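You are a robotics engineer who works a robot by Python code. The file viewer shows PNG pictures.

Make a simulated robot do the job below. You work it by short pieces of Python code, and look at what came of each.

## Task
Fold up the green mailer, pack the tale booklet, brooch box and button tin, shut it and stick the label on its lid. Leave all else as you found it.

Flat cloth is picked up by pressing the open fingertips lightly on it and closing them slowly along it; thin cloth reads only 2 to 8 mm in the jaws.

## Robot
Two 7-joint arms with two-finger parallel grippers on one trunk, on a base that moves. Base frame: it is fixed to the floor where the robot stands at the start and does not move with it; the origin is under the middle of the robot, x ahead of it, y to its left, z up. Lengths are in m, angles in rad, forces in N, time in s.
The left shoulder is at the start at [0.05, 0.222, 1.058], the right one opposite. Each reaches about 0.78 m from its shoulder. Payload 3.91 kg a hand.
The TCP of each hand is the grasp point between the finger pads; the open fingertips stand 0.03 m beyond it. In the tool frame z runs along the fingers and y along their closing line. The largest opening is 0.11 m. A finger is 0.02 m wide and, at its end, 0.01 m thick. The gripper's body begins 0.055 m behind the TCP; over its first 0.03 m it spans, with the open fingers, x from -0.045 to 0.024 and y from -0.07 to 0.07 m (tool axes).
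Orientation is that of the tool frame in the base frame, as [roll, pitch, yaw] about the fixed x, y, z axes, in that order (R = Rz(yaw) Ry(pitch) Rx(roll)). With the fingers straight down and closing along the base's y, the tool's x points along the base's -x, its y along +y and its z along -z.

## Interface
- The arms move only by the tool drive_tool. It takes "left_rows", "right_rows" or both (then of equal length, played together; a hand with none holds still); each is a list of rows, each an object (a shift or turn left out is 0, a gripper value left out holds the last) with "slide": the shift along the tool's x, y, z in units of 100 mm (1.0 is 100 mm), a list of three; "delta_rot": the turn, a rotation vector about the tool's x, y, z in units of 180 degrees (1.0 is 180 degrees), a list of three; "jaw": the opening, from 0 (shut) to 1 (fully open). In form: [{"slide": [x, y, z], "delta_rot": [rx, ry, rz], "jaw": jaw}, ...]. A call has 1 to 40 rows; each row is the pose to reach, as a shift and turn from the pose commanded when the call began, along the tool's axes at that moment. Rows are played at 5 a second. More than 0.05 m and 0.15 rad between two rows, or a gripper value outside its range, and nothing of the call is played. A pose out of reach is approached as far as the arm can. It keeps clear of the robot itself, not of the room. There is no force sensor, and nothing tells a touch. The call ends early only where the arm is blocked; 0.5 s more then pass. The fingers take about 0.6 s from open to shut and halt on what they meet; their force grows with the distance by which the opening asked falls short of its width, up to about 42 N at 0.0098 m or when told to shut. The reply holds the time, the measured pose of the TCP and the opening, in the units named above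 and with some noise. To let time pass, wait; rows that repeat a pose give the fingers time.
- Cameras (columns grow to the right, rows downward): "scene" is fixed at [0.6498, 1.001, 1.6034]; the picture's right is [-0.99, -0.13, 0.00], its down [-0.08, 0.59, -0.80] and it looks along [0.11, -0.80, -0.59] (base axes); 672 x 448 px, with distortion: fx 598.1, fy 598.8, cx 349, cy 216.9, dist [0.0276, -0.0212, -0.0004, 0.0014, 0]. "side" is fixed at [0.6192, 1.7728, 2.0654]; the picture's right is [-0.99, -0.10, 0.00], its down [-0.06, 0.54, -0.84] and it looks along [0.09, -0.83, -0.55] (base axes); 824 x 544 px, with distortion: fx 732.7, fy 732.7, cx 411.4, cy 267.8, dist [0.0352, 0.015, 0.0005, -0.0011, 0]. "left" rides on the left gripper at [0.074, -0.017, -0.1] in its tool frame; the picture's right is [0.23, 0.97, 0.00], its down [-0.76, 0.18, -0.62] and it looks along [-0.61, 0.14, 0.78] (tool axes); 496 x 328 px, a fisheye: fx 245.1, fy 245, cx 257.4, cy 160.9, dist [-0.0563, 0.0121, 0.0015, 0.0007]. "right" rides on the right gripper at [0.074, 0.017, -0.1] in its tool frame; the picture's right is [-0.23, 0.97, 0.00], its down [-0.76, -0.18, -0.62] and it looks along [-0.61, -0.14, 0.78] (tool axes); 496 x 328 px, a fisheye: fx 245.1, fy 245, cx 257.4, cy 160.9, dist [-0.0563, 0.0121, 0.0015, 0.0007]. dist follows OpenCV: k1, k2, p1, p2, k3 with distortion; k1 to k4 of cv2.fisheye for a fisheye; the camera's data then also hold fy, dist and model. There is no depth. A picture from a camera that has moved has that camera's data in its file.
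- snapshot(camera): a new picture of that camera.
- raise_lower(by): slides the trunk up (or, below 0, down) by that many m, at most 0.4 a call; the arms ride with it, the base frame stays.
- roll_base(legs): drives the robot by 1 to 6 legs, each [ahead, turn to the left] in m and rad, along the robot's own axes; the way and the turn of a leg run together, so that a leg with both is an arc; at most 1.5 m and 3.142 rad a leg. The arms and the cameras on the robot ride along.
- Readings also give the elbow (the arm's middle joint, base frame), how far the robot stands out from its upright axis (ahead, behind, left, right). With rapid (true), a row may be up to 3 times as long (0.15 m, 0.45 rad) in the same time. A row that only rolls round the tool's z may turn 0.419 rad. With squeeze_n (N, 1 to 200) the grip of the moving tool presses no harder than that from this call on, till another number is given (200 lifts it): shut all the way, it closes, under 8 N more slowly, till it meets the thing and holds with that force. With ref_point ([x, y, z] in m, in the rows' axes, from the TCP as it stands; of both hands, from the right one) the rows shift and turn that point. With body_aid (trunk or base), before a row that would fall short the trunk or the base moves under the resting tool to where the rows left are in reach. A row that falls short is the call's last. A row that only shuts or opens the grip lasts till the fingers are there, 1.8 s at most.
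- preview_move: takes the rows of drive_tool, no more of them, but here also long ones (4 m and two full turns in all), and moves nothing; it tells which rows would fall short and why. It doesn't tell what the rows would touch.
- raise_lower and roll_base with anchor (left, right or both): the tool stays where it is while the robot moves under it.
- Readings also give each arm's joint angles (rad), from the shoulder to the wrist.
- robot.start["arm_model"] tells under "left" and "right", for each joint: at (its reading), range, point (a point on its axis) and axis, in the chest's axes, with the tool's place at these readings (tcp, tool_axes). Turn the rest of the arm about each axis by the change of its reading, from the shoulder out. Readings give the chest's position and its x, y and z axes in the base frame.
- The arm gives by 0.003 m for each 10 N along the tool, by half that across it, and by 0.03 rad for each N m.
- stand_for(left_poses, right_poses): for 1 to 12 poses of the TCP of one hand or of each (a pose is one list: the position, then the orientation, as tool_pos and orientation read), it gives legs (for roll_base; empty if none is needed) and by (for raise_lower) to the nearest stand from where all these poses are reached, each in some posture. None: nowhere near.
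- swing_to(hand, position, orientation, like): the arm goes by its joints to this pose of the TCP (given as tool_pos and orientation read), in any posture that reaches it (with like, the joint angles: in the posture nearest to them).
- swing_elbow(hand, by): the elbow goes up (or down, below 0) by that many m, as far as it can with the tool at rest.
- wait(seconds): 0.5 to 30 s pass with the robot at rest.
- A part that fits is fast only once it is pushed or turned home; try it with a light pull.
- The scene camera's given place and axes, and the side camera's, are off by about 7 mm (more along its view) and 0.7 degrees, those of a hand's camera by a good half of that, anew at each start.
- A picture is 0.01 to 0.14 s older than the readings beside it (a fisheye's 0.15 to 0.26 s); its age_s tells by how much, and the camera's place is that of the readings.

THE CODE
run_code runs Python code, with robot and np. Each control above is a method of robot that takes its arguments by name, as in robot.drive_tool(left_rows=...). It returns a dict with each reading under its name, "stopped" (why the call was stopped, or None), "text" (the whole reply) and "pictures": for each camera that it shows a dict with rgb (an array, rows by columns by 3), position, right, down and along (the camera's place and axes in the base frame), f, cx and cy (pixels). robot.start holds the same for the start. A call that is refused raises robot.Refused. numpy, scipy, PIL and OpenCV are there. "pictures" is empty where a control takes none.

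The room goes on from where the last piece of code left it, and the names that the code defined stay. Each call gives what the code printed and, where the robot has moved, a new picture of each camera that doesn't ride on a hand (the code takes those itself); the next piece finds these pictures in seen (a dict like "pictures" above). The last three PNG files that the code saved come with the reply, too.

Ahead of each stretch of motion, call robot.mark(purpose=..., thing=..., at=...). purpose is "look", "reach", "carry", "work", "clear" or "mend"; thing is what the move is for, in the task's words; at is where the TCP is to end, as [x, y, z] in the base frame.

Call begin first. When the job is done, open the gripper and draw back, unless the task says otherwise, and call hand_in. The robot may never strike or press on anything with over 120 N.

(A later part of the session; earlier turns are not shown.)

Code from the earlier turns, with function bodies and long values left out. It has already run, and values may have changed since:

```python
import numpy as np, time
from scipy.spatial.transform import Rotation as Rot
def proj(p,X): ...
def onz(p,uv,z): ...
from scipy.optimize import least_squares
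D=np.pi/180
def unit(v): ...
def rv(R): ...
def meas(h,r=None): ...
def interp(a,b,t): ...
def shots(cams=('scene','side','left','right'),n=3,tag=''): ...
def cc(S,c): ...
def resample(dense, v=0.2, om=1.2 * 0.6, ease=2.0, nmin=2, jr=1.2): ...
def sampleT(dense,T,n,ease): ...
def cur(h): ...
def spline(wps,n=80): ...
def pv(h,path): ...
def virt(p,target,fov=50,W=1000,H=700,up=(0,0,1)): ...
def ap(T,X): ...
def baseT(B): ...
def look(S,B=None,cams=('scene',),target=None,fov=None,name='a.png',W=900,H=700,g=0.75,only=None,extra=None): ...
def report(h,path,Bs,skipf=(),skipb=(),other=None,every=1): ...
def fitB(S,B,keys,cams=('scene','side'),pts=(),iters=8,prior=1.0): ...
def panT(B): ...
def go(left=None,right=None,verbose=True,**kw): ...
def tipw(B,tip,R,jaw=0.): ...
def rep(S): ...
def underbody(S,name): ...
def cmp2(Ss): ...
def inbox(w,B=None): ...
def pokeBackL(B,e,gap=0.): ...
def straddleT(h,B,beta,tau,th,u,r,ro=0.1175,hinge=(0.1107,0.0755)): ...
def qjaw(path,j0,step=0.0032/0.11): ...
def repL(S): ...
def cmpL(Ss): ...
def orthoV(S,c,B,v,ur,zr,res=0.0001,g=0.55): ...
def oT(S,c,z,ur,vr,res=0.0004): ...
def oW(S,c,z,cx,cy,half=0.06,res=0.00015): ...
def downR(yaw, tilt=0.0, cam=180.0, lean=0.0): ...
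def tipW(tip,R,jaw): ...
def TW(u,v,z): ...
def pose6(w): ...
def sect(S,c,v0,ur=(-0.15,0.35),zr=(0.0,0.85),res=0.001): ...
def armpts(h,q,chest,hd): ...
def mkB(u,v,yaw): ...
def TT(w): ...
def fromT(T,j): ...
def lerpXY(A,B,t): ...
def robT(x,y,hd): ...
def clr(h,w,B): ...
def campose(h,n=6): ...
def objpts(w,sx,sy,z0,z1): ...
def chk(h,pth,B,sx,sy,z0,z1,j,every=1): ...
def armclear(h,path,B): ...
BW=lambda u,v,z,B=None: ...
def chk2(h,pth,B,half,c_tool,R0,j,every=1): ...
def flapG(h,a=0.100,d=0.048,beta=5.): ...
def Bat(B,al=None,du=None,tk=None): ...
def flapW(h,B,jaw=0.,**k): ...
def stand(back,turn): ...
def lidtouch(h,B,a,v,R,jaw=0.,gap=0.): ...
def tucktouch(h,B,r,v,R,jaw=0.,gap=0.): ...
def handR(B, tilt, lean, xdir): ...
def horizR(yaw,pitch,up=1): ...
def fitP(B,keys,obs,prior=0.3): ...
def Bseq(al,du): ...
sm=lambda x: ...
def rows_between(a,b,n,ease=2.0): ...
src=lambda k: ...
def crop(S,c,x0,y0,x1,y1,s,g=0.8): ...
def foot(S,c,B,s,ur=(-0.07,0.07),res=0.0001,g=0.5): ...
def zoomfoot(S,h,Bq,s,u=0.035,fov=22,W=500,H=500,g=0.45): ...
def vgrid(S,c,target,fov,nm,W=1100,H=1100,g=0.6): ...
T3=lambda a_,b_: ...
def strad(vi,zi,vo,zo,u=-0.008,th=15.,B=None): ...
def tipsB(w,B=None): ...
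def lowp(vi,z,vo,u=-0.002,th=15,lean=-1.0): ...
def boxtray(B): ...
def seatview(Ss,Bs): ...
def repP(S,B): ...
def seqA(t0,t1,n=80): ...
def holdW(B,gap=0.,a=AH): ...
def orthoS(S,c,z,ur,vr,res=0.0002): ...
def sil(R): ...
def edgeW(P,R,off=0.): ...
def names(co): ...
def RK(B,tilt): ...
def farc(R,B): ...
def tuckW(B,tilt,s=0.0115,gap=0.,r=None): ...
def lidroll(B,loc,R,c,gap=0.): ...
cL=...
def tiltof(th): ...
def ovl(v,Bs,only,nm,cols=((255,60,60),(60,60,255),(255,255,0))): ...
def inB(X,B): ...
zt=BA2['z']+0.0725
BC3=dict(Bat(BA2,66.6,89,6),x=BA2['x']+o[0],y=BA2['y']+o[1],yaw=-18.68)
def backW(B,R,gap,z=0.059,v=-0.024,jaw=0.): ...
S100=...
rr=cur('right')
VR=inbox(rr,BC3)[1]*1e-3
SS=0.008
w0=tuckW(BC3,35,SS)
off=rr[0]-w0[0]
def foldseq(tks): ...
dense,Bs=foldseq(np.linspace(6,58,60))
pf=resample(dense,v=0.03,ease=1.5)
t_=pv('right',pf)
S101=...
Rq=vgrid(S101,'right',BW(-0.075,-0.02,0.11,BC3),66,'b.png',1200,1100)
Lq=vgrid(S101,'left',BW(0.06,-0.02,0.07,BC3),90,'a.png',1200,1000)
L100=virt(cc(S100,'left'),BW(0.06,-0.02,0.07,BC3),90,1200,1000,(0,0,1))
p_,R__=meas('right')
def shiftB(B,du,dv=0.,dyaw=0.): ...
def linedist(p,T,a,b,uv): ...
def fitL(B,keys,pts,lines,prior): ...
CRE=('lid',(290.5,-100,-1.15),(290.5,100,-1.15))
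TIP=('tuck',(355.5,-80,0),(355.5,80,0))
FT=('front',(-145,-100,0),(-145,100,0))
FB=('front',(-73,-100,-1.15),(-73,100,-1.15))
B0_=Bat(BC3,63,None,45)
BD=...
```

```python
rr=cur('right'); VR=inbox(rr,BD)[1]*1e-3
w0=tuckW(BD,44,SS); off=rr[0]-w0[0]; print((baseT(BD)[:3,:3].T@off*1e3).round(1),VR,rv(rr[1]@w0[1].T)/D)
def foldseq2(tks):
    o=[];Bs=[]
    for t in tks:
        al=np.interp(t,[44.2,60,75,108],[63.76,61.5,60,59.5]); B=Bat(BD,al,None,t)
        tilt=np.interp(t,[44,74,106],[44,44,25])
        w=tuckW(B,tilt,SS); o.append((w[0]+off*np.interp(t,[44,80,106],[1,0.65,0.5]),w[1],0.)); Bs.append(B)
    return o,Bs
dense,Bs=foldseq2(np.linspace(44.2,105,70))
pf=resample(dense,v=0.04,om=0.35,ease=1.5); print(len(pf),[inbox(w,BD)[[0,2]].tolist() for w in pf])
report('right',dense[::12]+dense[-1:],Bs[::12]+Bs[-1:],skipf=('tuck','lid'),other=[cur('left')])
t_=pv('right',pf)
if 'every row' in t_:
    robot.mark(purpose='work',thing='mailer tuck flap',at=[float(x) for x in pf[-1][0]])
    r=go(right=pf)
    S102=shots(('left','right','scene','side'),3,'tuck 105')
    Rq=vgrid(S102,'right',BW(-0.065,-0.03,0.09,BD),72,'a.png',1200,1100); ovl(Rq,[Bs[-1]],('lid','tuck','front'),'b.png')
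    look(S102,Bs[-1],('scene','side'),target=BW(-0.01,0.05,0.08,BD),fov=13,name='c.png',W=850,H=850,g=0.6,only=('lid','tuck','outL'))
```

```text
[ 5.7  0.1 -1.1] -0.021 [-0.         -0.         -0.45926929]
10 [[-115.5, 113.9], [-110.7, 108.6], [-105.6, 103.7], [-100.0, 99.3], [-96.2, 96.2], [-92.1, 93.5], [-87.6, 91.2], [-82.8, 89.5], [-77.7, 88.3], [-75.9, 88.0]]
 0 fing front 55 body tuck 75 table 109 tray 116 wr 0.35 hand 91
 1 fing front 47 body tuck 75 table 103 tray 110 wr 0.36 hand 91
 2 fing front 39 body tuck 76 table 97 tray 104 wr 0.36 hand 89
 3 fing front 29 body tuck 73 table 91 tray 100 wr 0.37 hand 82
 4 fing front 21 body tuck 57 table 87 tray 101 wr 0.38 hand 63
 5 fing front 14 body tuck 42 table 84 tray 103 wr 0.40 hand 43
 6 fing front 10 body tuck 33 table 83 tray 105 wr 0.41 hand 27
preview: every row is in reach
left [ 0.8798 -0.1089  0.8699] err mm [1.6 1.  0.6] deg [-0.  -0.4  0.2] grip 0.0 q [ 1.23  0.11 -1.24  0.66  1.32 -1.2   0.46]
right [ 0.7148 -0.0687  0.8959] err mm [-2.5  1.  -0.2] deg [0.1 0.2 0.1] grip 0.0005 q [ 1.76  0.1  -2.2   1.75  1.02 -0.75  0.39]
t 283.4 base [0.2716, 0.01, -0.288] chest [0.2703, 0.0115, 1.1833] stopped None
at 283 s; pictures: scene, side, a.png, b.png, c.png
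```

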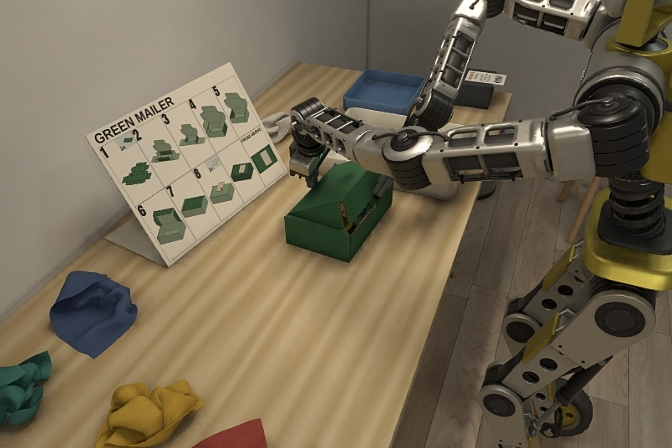

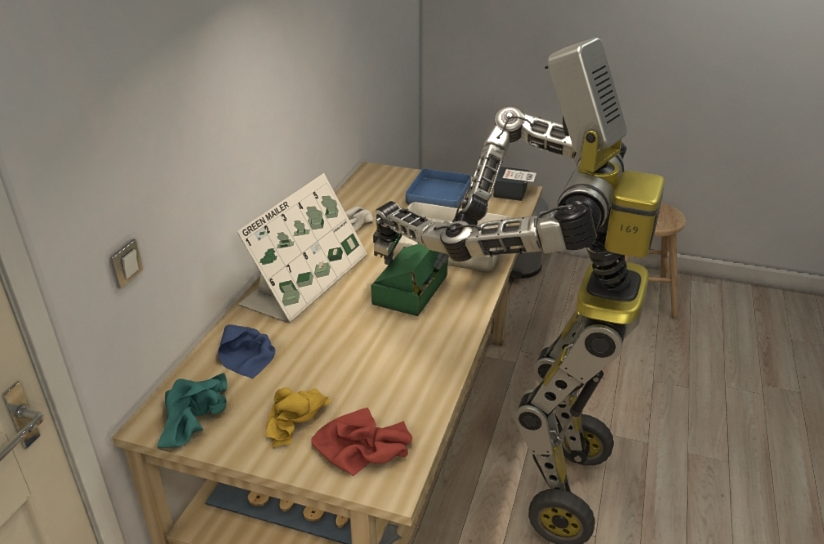

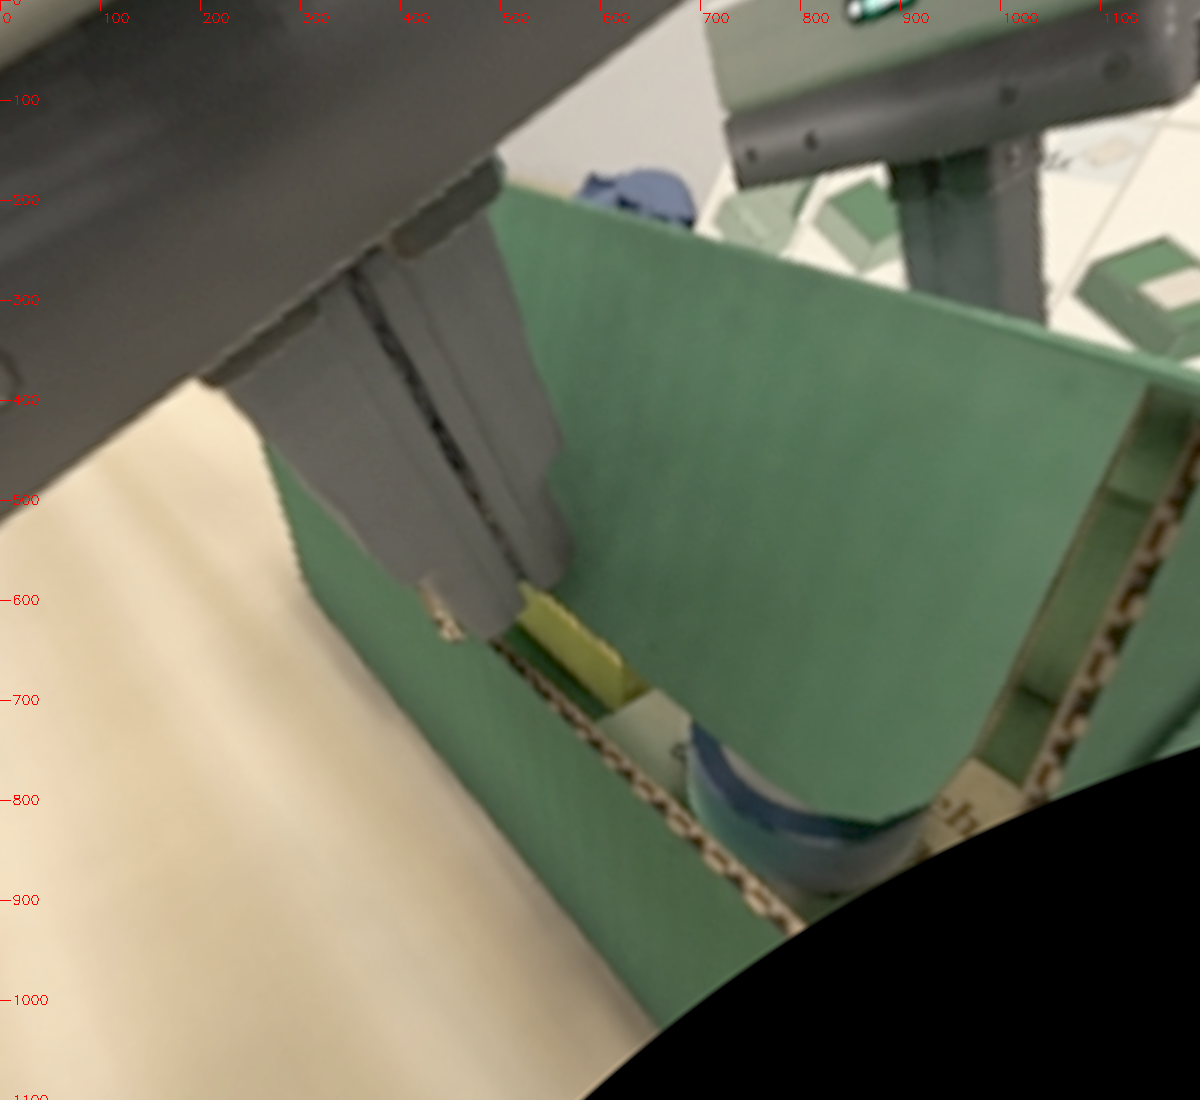

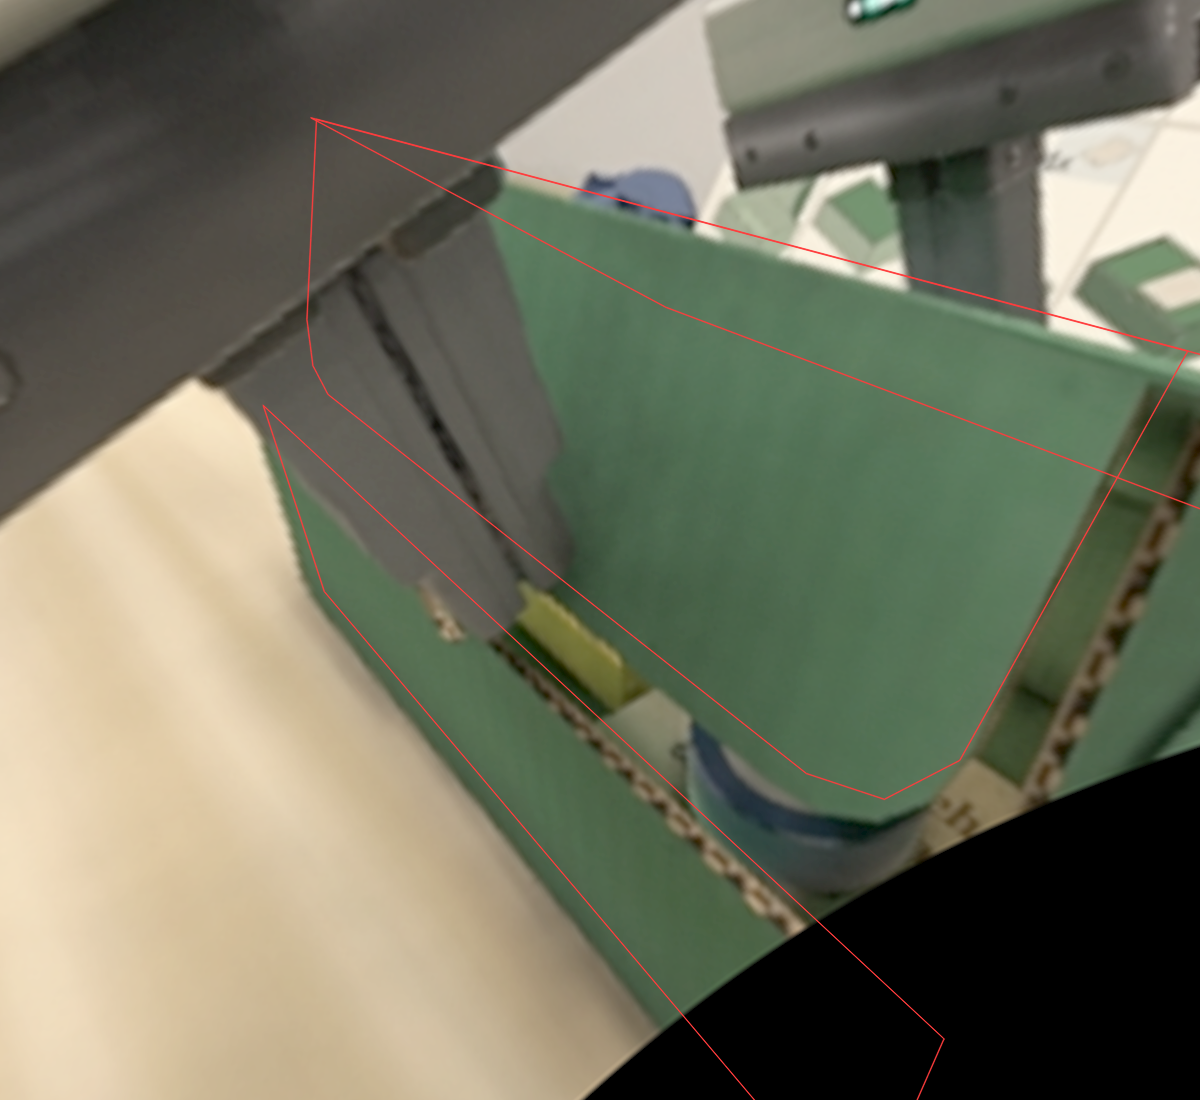

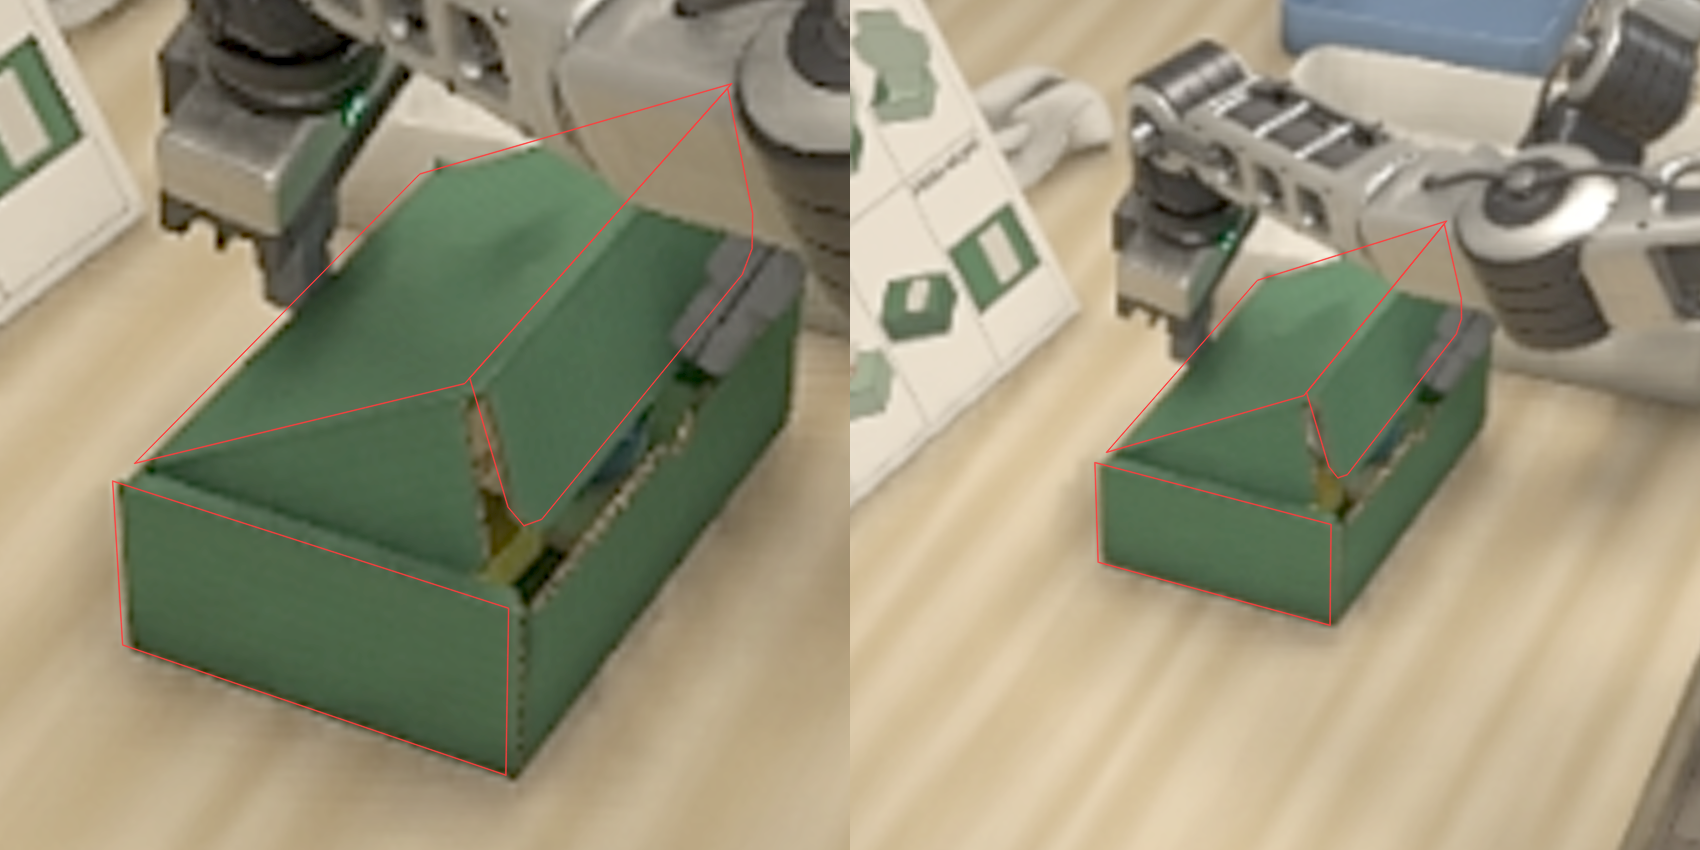

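```python
TIPO=('tuck',(355.5,-80,-1.15),(355.5,80,-1.15))
BE=fitL(Bat(BD,60.5,None,104),['du','dv','dyaw','lid','tuck','front','dz'],[(Rq,(1150,385),'tuck',(291.5,-101,-1.15)),(Rq,(310,592),'front',(-73,113.5,-1.15)),(Rq,(878,823),'tuck',(351,-93,-1.15))],
   [(Rq,(505,182))+CRE,(Rq,(1100,348))+CRE,(Rq,(570,612))+TIPO,(Rq,(690,715))+TIPO,(Rq,(520,660))+FT,(Rq,(795,925))+FT,(Rq,(655,1025))+FB],[5,2,1,10,10,2,1.5])
print(BE['lid']+1,BE['tuck'],BE['front'],'tip',inB(ap(panT(BE)['tuck'],[0.3555,0,0]),BE),'wall top',inB(ap(panT(BE)['front'],[-0.145,0,0]),BE))
p_,R__=meas('right'); cf,cn=farc(R__,BE); print('far',inB(p_+R__@cf,BE),'near',inB(p_+R__@cn,BE),'in tuck',ap(np.linalg.inv(panT(BE)['tuck']),p_+R__@cf)*1e3-[290.5,0,0])
ovl(Rq,[BE],('lid','tuck','front'),'b.png')
Lq=vgrid(S102,'left',BW(0.06,-0.02,0.07,BC3),90,'a.png',1200,1000)
```

```text
{'du': -4.4, 'dv': -0.5, 'dyaw': 0.0, 'lid': 0.1, 'tuck': 3.5, 'front': 0.8, 'dz': 1.2} [2.0, 6.0, -2.0, 4.0, -8.0, 1.0, -3.0, -1.0, -1.0, -5.0, 2.0, -1.0, -2.0]
60.616404782701 107.45803727482698 86.92918649189481 tip [[-67.  -0.  79.]] wall top [[-77.8   0.   70.9]]
far [[-64.  -29.7  88.3]] near [[-82.1 -29.7  79.7]] in tuck [[ 55.30293204 -29.68362722   1.01891726]]
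at 283 s; pictures: b.png, a.png
```

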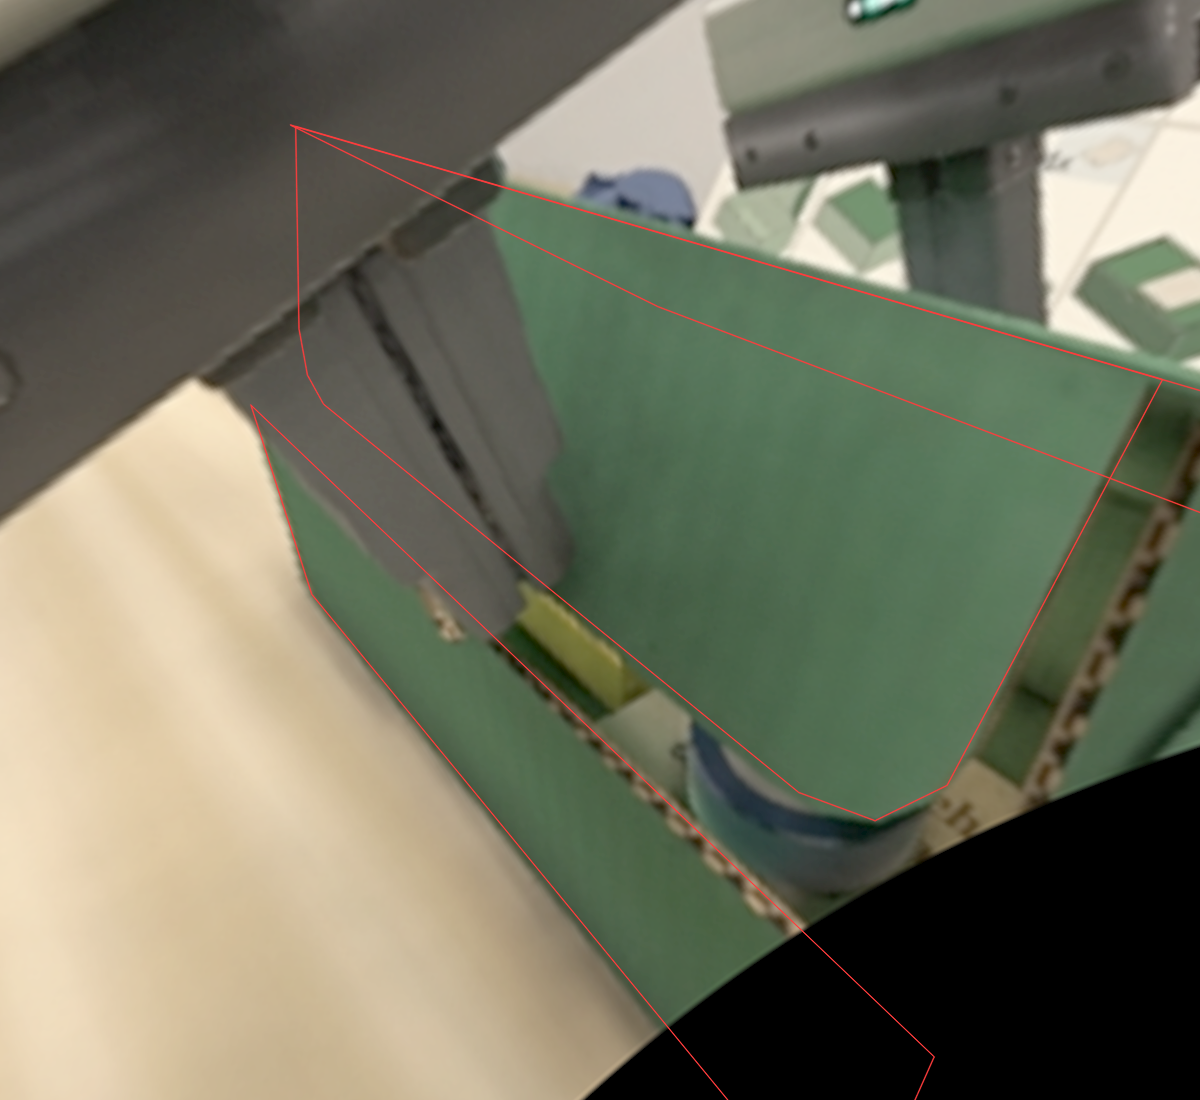

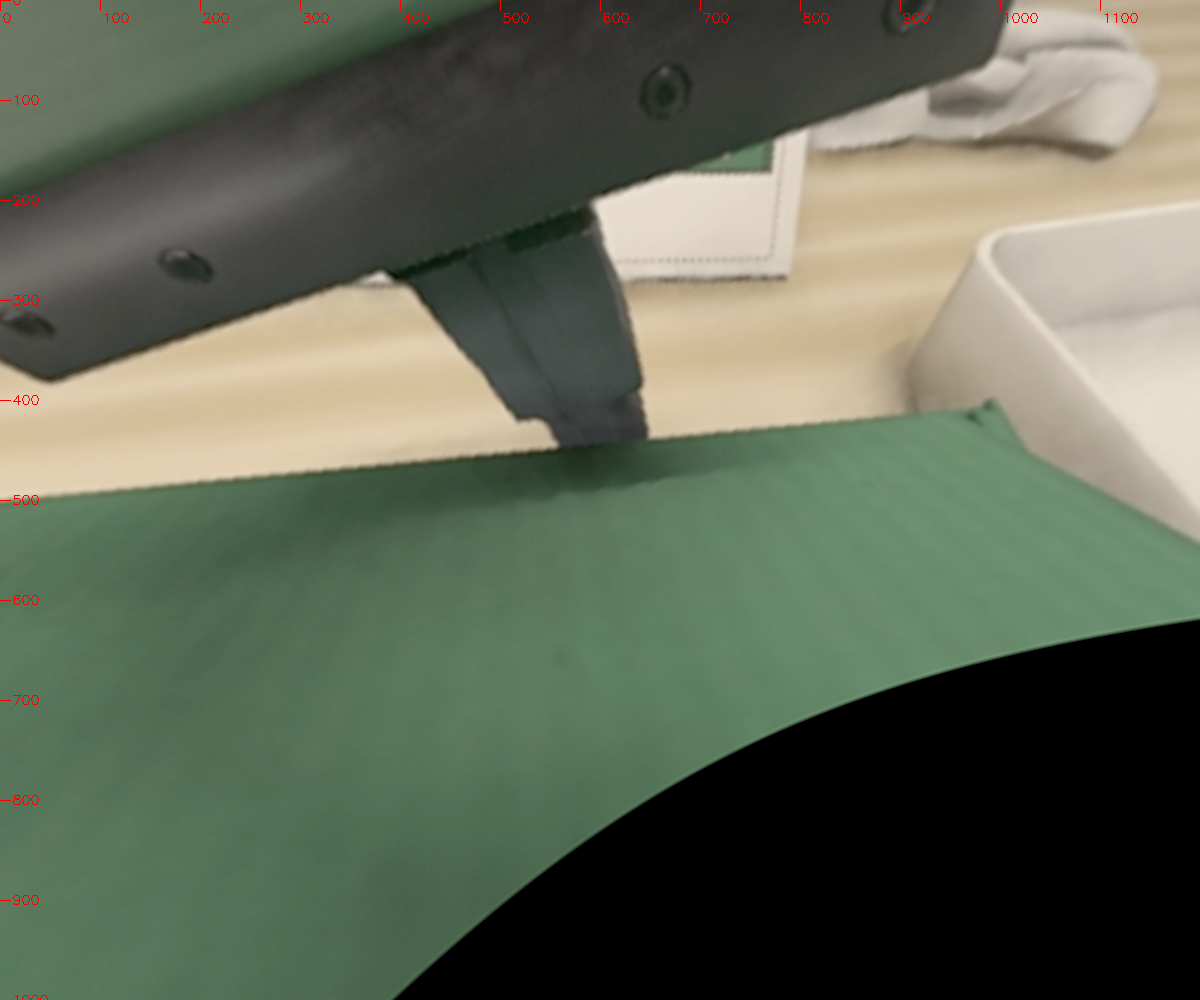

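```python
rr=cur('right'); cf,cn=farc(rr[1],BE); Tb_=baseT(BE)
f0=inB(rr[0]+rr[1]@cf,BE)[0]*1e-3; print(f0)
def farW(u,z,tilt):
    R=Rot.from_rotvec(Tb_[:3,1]*(25-tilt)*D).as_matrix()@rr[1]; return (ap(Tb_,[u,f0[1],z])[0]-R@cf,R,0.)
w=farW(f0[0],f0[2],16); print((Tb_[:3,:3].T@w[1]).round(2))
dense=[farW(f0[0]+(-0.0658-f0[0])*min(1,t*1.3),f0[2]+(0.0700-f0[2])*t,25-9*min(1,t*1.4)) for t in np.linspace(0,1,30)]
pf=resample(dense,v=0.025,om=0.3,ease=1.5); print(len(pf))
report('right',pf,[Bat(BE,a,None,106) for a in np.linspace(61,66.5,len(pf))],skipf=('tuck','lid'),other=[cur('left')])
t_=pv('right',pf)
if 'every row' in t_ and abs((Tb_[:3,:3].T@w[1])[0,2]-0.26)<0.03:
    robot.mark(purpose='work',thing='mailer tuck flap',at=[float(x) for x in pf[-1][0]])
    r=go(right=pf)
    S103=shots(('left','right','scene','side'),3,'tuck entered')
    Bq=Bat(BE,66.3,None,106)
    Rq=vgrid(S103,'right',BW(-0.065,-0.035,0.085,BE),76,'a.png',1200,1100)
    look(S103,None,('scene','side'),target=BW(-0.01,0.05,0.08,BD),fov=13,name='c.png',W=850,H=850,g=0.6)
```

```text
[-0.0613 -0.03    0.0886]
[[ 0.08 -0.96  0.27]
 [-0.96  0.    0.28]
 [-0.27 -0.29 -0.92]]
6
 0 fing front 8 body lid 31 table 82 tray 105 wr 0.41 hand 25
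 1 fing front 5 body lid 28 table 79 tray 104 wr 0.42 hand 21
 2 fing front 3 body lid 25 table 76 tray 104 wr 0.42 hand 16
 3 fing front 0 body lid 23 table 72 tray 103 wr 0.43 hand 14
 4 fing front 0 body lid 21 table 68 tray 99 wr 0.43 hand 15
 5 fing front 0 body lid 22 table 67 tray 98 wr 0.43 hand 16
preview: every row is in reach
left [ 0.8797 -0.1089  0.8699] err mm [1.5 1.  0.6] deg [-0.1 -0.4  0.2] grip 0.0 q [ 1.23  0.11 -1.24  0.66  1.32 -1.2   0.46]
right [ 0.7161 -0.0685  0.8828] err mm [-0.7  1.1  2. ] deg [-0.1 -0.2  0.2] grip 0.0006 q [ 1.73  0.1  -2.19  1.64  1.31 -0.68  0.14]
t 284.9 base [0.2716, 0.01, -0.288] chest [0.2701, 0.0115, 1.1834] stopped None
at 285 s; pictures: scene, side, a.png, c.png
```

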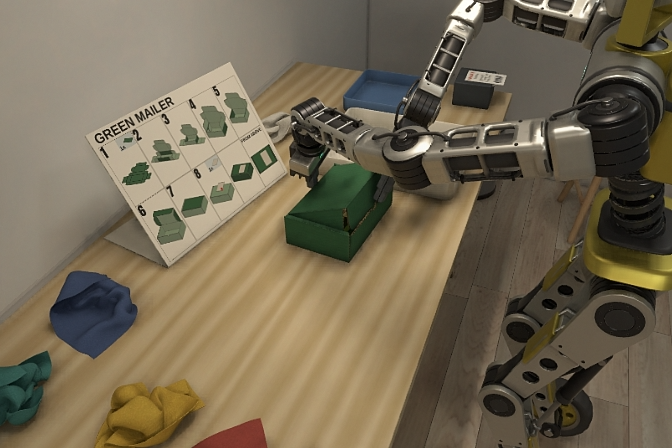

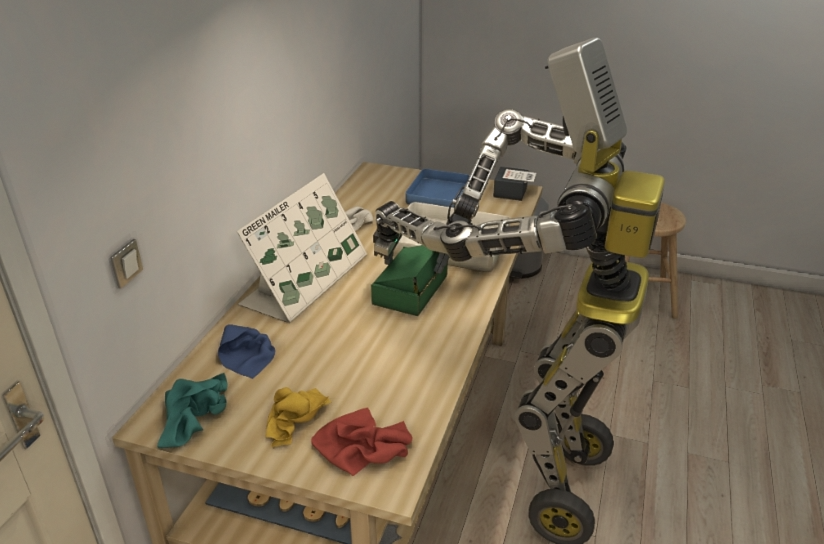

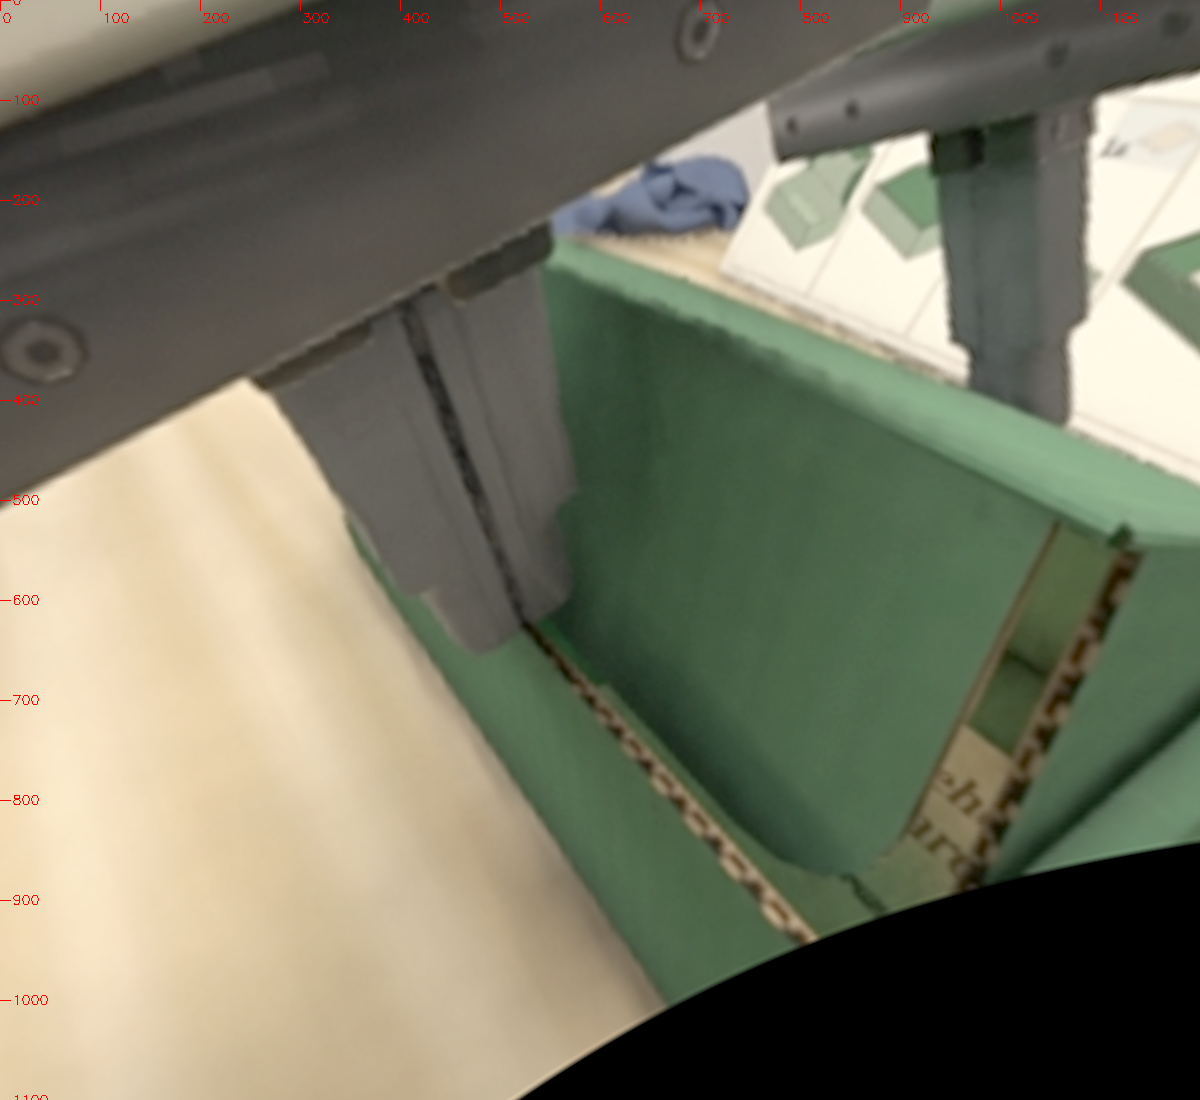

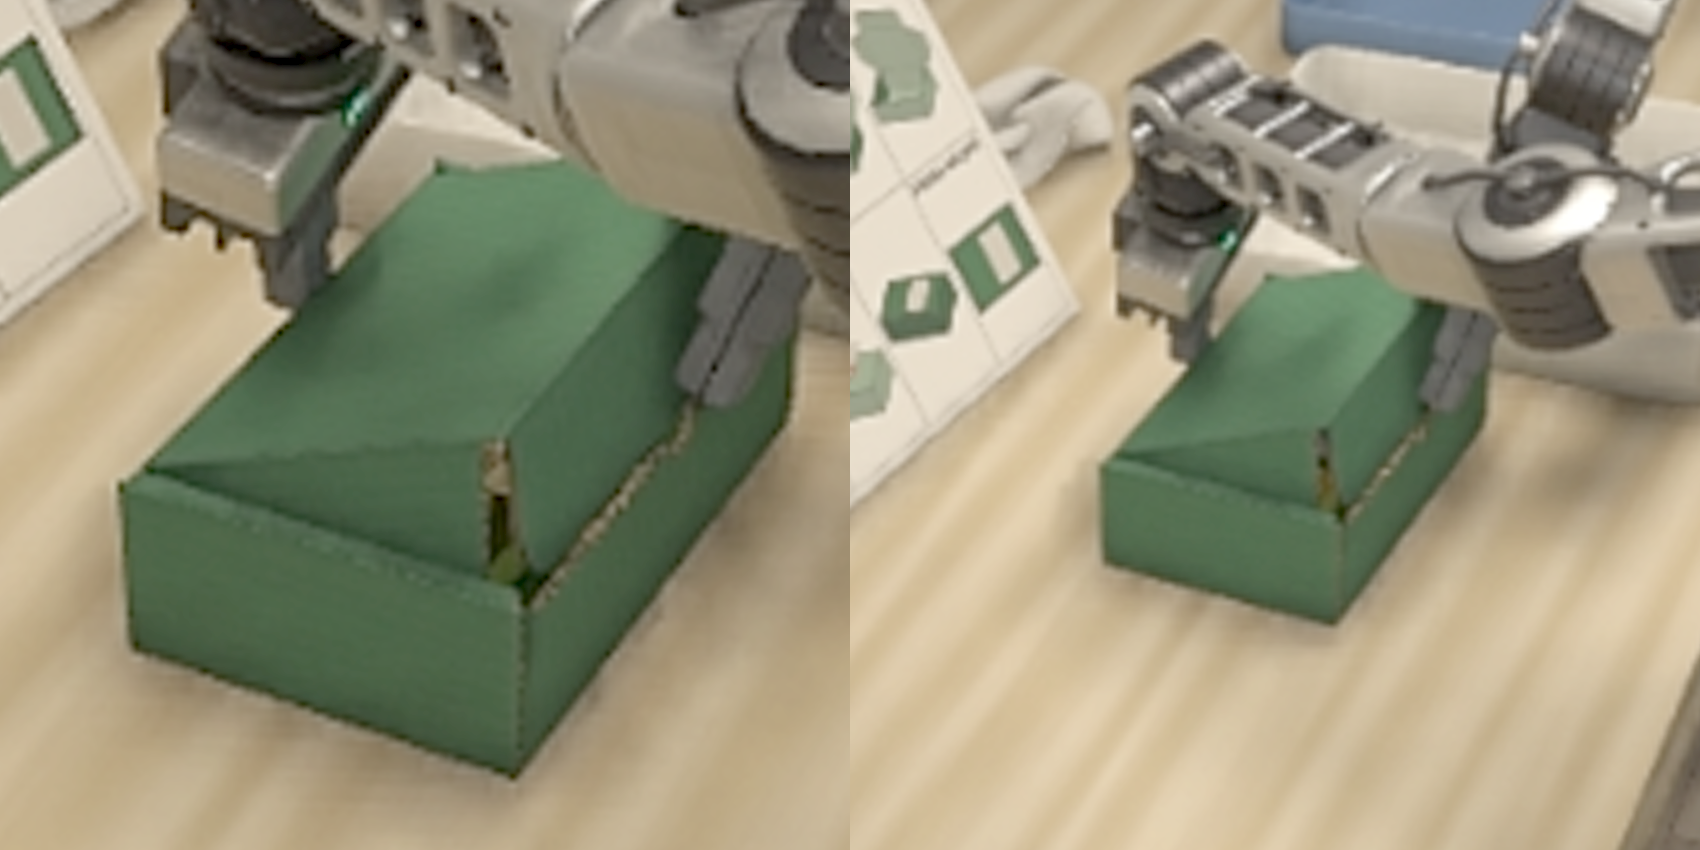

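```python
BF=fitL(Bat(BE,66.3,None,106),['du','dv','dyaw','lid','tuck','front','dz'],[(Rq,(1056,521),'tuck',(291.5,-101,-1.15)),(Rq,(838,876),'tuck',(351,-93,-1.15)),(Rq,(345,515),'front',(-73,113.5,-1.15))],
   [(Rq,(600,290))+CRE,(Rq,(1000,487))+CRE,(Rq,(610,685))+TIPO,(Rq,(740,823))+TIPO,(Rq,(560,662))+FT,(Rq,(805,935))+FT,(Rq,(660,1000))+FB],[3,2,1,10,10,2,1.])
print(BF['lid']+1,BF['tuck'],BF['front'],'tip',inB(ap(panT(BF)['tuck'],[0.3555,0,0]),BF),'wall top',inB(ap(panT(BF)['front'],[-0.145,0,0]),BF))
ovl(Rq,[BF],('lid','tuck','front'),'b.png')
RLh=handR(BF,2,5,[-1,0,0]); VL=0.045
hF=holdW(BF,0.,0.075); locF=ap(np.linalg.inv(panT(BF)['lid']),hF[0]+hF[1]@cL)[0]; print(locF*1e3)
al_=BF['lid']+1
def pressL(a,gap=0.): return lidroll(Bat(BF,a),locF,hF[1],cL,gap)
l=cur('left'); bu_,bv_,bw_=baseT(BF)[:3,:3].T
w1=(l[0]+0.0035*bu_+0.006*bw_,l[1],0.); w2=(l[0]+0.002*bu_+0.027*bw_+0.004*bv_,interp(l,hF,0.15)[1],0.)
w3=tipw(BF,[0.052,0.016,0.106],interp(l,hF,0.6)[1],0.); w4=pressL(al_,0.008)
dense=spline([l,w1,w2,w3,w4,pressL(al_,-0.001)],150)
pL=resample(dense,v=0.085,om=0.5); print(len(pL),[inbox(w,BF).tolist() for w in pL])
report('left',pL,BF,other=[cur('right')]); report('left',[pressL(a) for a in(72,78,84,92)],[Bat(BF,a,None,100) for a in(72,78,84,92)],other=[cur('right')]); pv('left',pL)
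```

```text
{'du': -1.2, 'dv': -0.8, 'dyaw': 0.4, 'lid': 2.0, 'tuck': 1.2, 'front': -0.7, 'dz': 3.1} [-5.0, 16.0, -16.0, 1.0, 1.0, 28.0, -2.0, -10.0, -6.0, -6.0, -1.0, 1.0, -5.0]
68.31754302911277 107.20863407835638 86.27525032408539 tip [[-67.1  -0.   60.3]] wall top [[-78.6  -0.   70.9]]
[229.33687045  54.93164567  -1.5       ]
11 [[89.6, -24.8, 57.4], [89.8, -23.4, 69.1], [87.3, -18.2, 84.0], [78.1, -8.1, 93.4], [67.1, 2.6, 100.0], [55.3, 13.2, 105.0], [42.4, 23.5, 108.1], [28.9, 33.0, 110.3], [14.8, 41.9, 112.1], [5.7, 45.0, 108.1], [5.0, 45.0, 104.1]]
 0 fing back 2 body lid 35 table 59 tray 116 wr 0.57 hand 20
 1 fing back 4 body lid 48 table 71 tray 119 wr 0.57 hand 25
 2 fing lid 8 body lid 63 table 86 tray 126 wr 0.57 hand 31
 3 fing lid 14 body lid 71 table 96 tray 139 wr 0.56 hand 33
 4 fing lid 16 body lid 76 table 103 tray 152 wr 0.55 hand 37
 5 fing lid 17 body lid 78 table 108 tray 164 wr 0.54 hand 41
 6 fing lid 15 body lid 79 table 112 tray 176 wr 0.53 hand 46
 7 fing lid 12 body lid 78 table 114 tray 187 wr 0.51 hand 45
 8 fing lid 9 body lid 77 table 117 tray 197 wr 0.50 hand 44
 9 fing lid 2 body lid 72 table 113 tray 200 wr 0.50 hand 37
10 fing lid 0 body lid 68 table 109 tray 199 wr 0.50 hand 34
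 0 fing lid 0 body lid 71 table 105 tray 198 wr 0.50 hand 32
 1 fing lid 0 body lid 75 table 96 tray 195 wr 0.49 hand 27
 2 fing lid 0 body lid 78 table 88 tray 190 wr 0.49 hand 23
 3 fing lid 0 body spL 78 table 76 tray 183 wr 0.50 hand 23
preview: every row is in reach
at 285 s; pictures: scene, side, b.png
```

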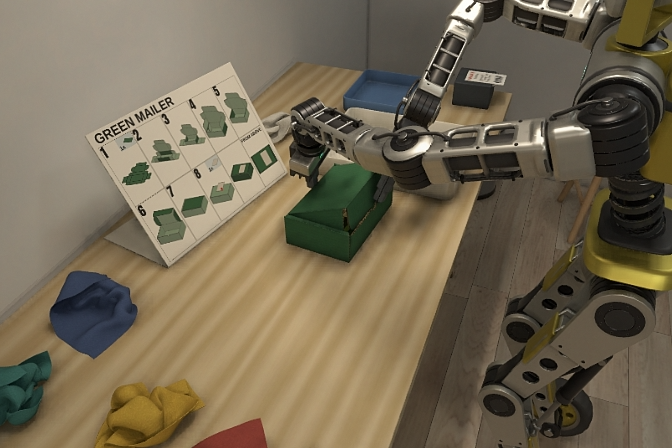

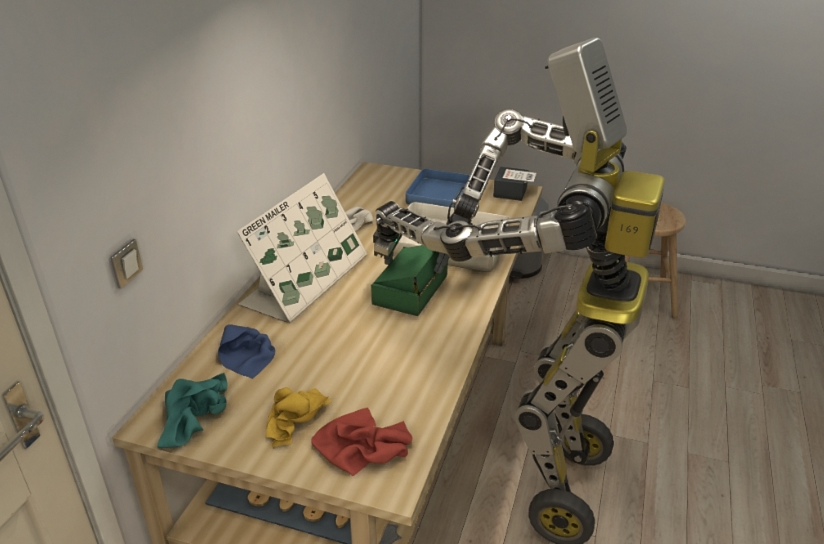

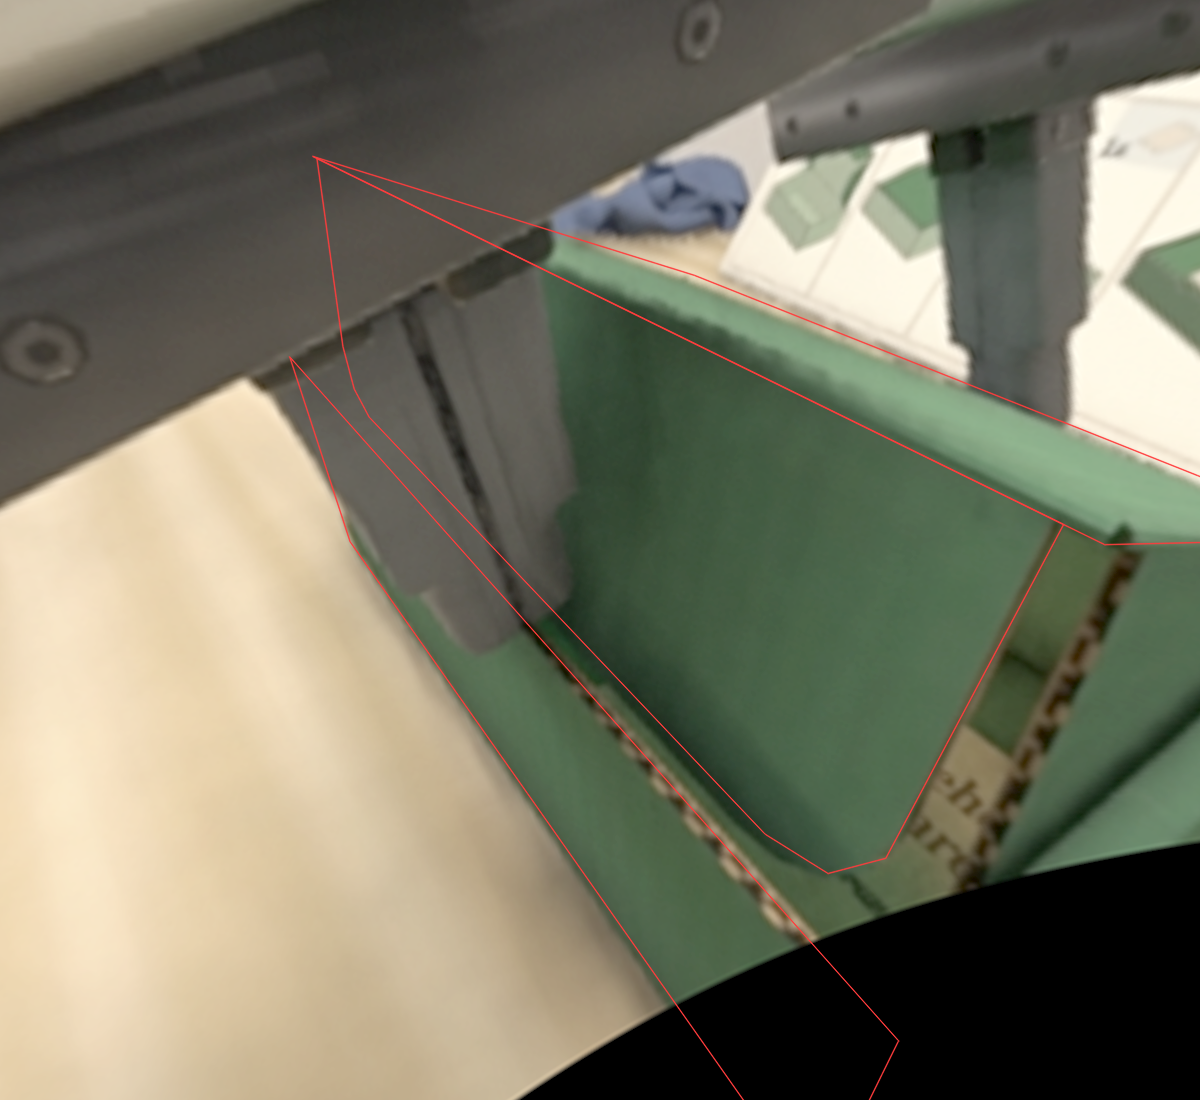

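```python
BF=Bat(BE,67.3,None,106); al_=67.3
RLh=handR(BF,2,5,[-1,0,0]); hF=holdW(BF,0.,0.075); locF=ap(np.linalg.inv(panT(BF)['lid']),hF[0]+hF[1]@cL)[0]
l=cur('left'); rr=cur('right')
w3=tipw(BF,[0.052,0.016,0.108],interp(l,hF,0.6)[1],0.)
dense=spline([l,w1,w2,w3,pressL(al_,0.008),pressL(al_,0.)],150)
d2=[pressL(a) for a in np.linspace(al_,77,20)][1:]
dt=[np.linalg.norm(b[0]-a[0]) for a,b in zip(dense+d2,(dense+d2)[1:])]; nd=len(dense)
vv=np.r_[np.interp(np.arange(nd-1),[0,12,35,105,135,nd],[0.03,0.05,0.1,0.1,0.04,0.022]),np.full(len(d2),0.022)]
T_=np.r_[0,np.cumsum(np.array(dt)/vv)]; n=int(np.ceil(T_[-1]/0.2+1)); pL=sampleT(dense+d2,T_/T_[-1],n,1.0); print(n,[inbox(w,BF)[[0,2]].tolist() for w in pL])
r2=(rr[0]-0.0015*bw_,rr[1],0.)
t_=pv('left',pL)
if 'every row' in t_:
    robot.mark(purpose='work',thing='mailer lid',at=[float(x) for x in pL[-1][0]])
    r=go(left=[l]+pL,right=[r2])
    S104=shots(('left','right','scene','side'),3,'lid 74')
    Rq=vgrid(S104,'right',BW(-0.065,-0.035,0.085,BE),76,'a.png',1200,1100); ovl(Rq,[Bat(BF,73,None,106)],('lid','tuck','front'),'a.png')
    look(S104,None,('scene','side'),target=BW(-0.01,0.05,0.08,BD),fov=13,name='c.png',W=850,H=850,g=0.6)
```

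```text
14 [[88.2, 59.9], [89.0, 70.7], [86.0, 87.5], [74.7, 97.9], [61.3, 104.9], [46.5, 109.2], [30.7, 111.7], [17.1, 113.3], [7.8, 112.6], [6.1, 107.1], [4.7, 103.1], [3.3, 99.1], [2.0, 95.1], [1.5, 93.0]]
preview: every row is in reach
left [ 0.8222 -0.0223  0.912 ] err mm [0.9 1.2 5.8] deg [-0.3 -0.   0.2] grip 0.0 q [ 1.25  0.44 -1.31  1.27  1.3  -1.5   0.76]
right [ 0.7157 -0.0683  0.8824] err mm [-1.1  1.3  3.1] deg [-0.2 -0.2  0.1] grip 0.0004 q [ 1.73  0.1  -2.19  1.64  1.31 -0.68  0.14]
t 288.2 base [0.2716, 0.01, -0.288] chest [0.2707, 0.0133, 1.182] stopped None
at 288 s; pictures: scene, side, a.png, c.png
```

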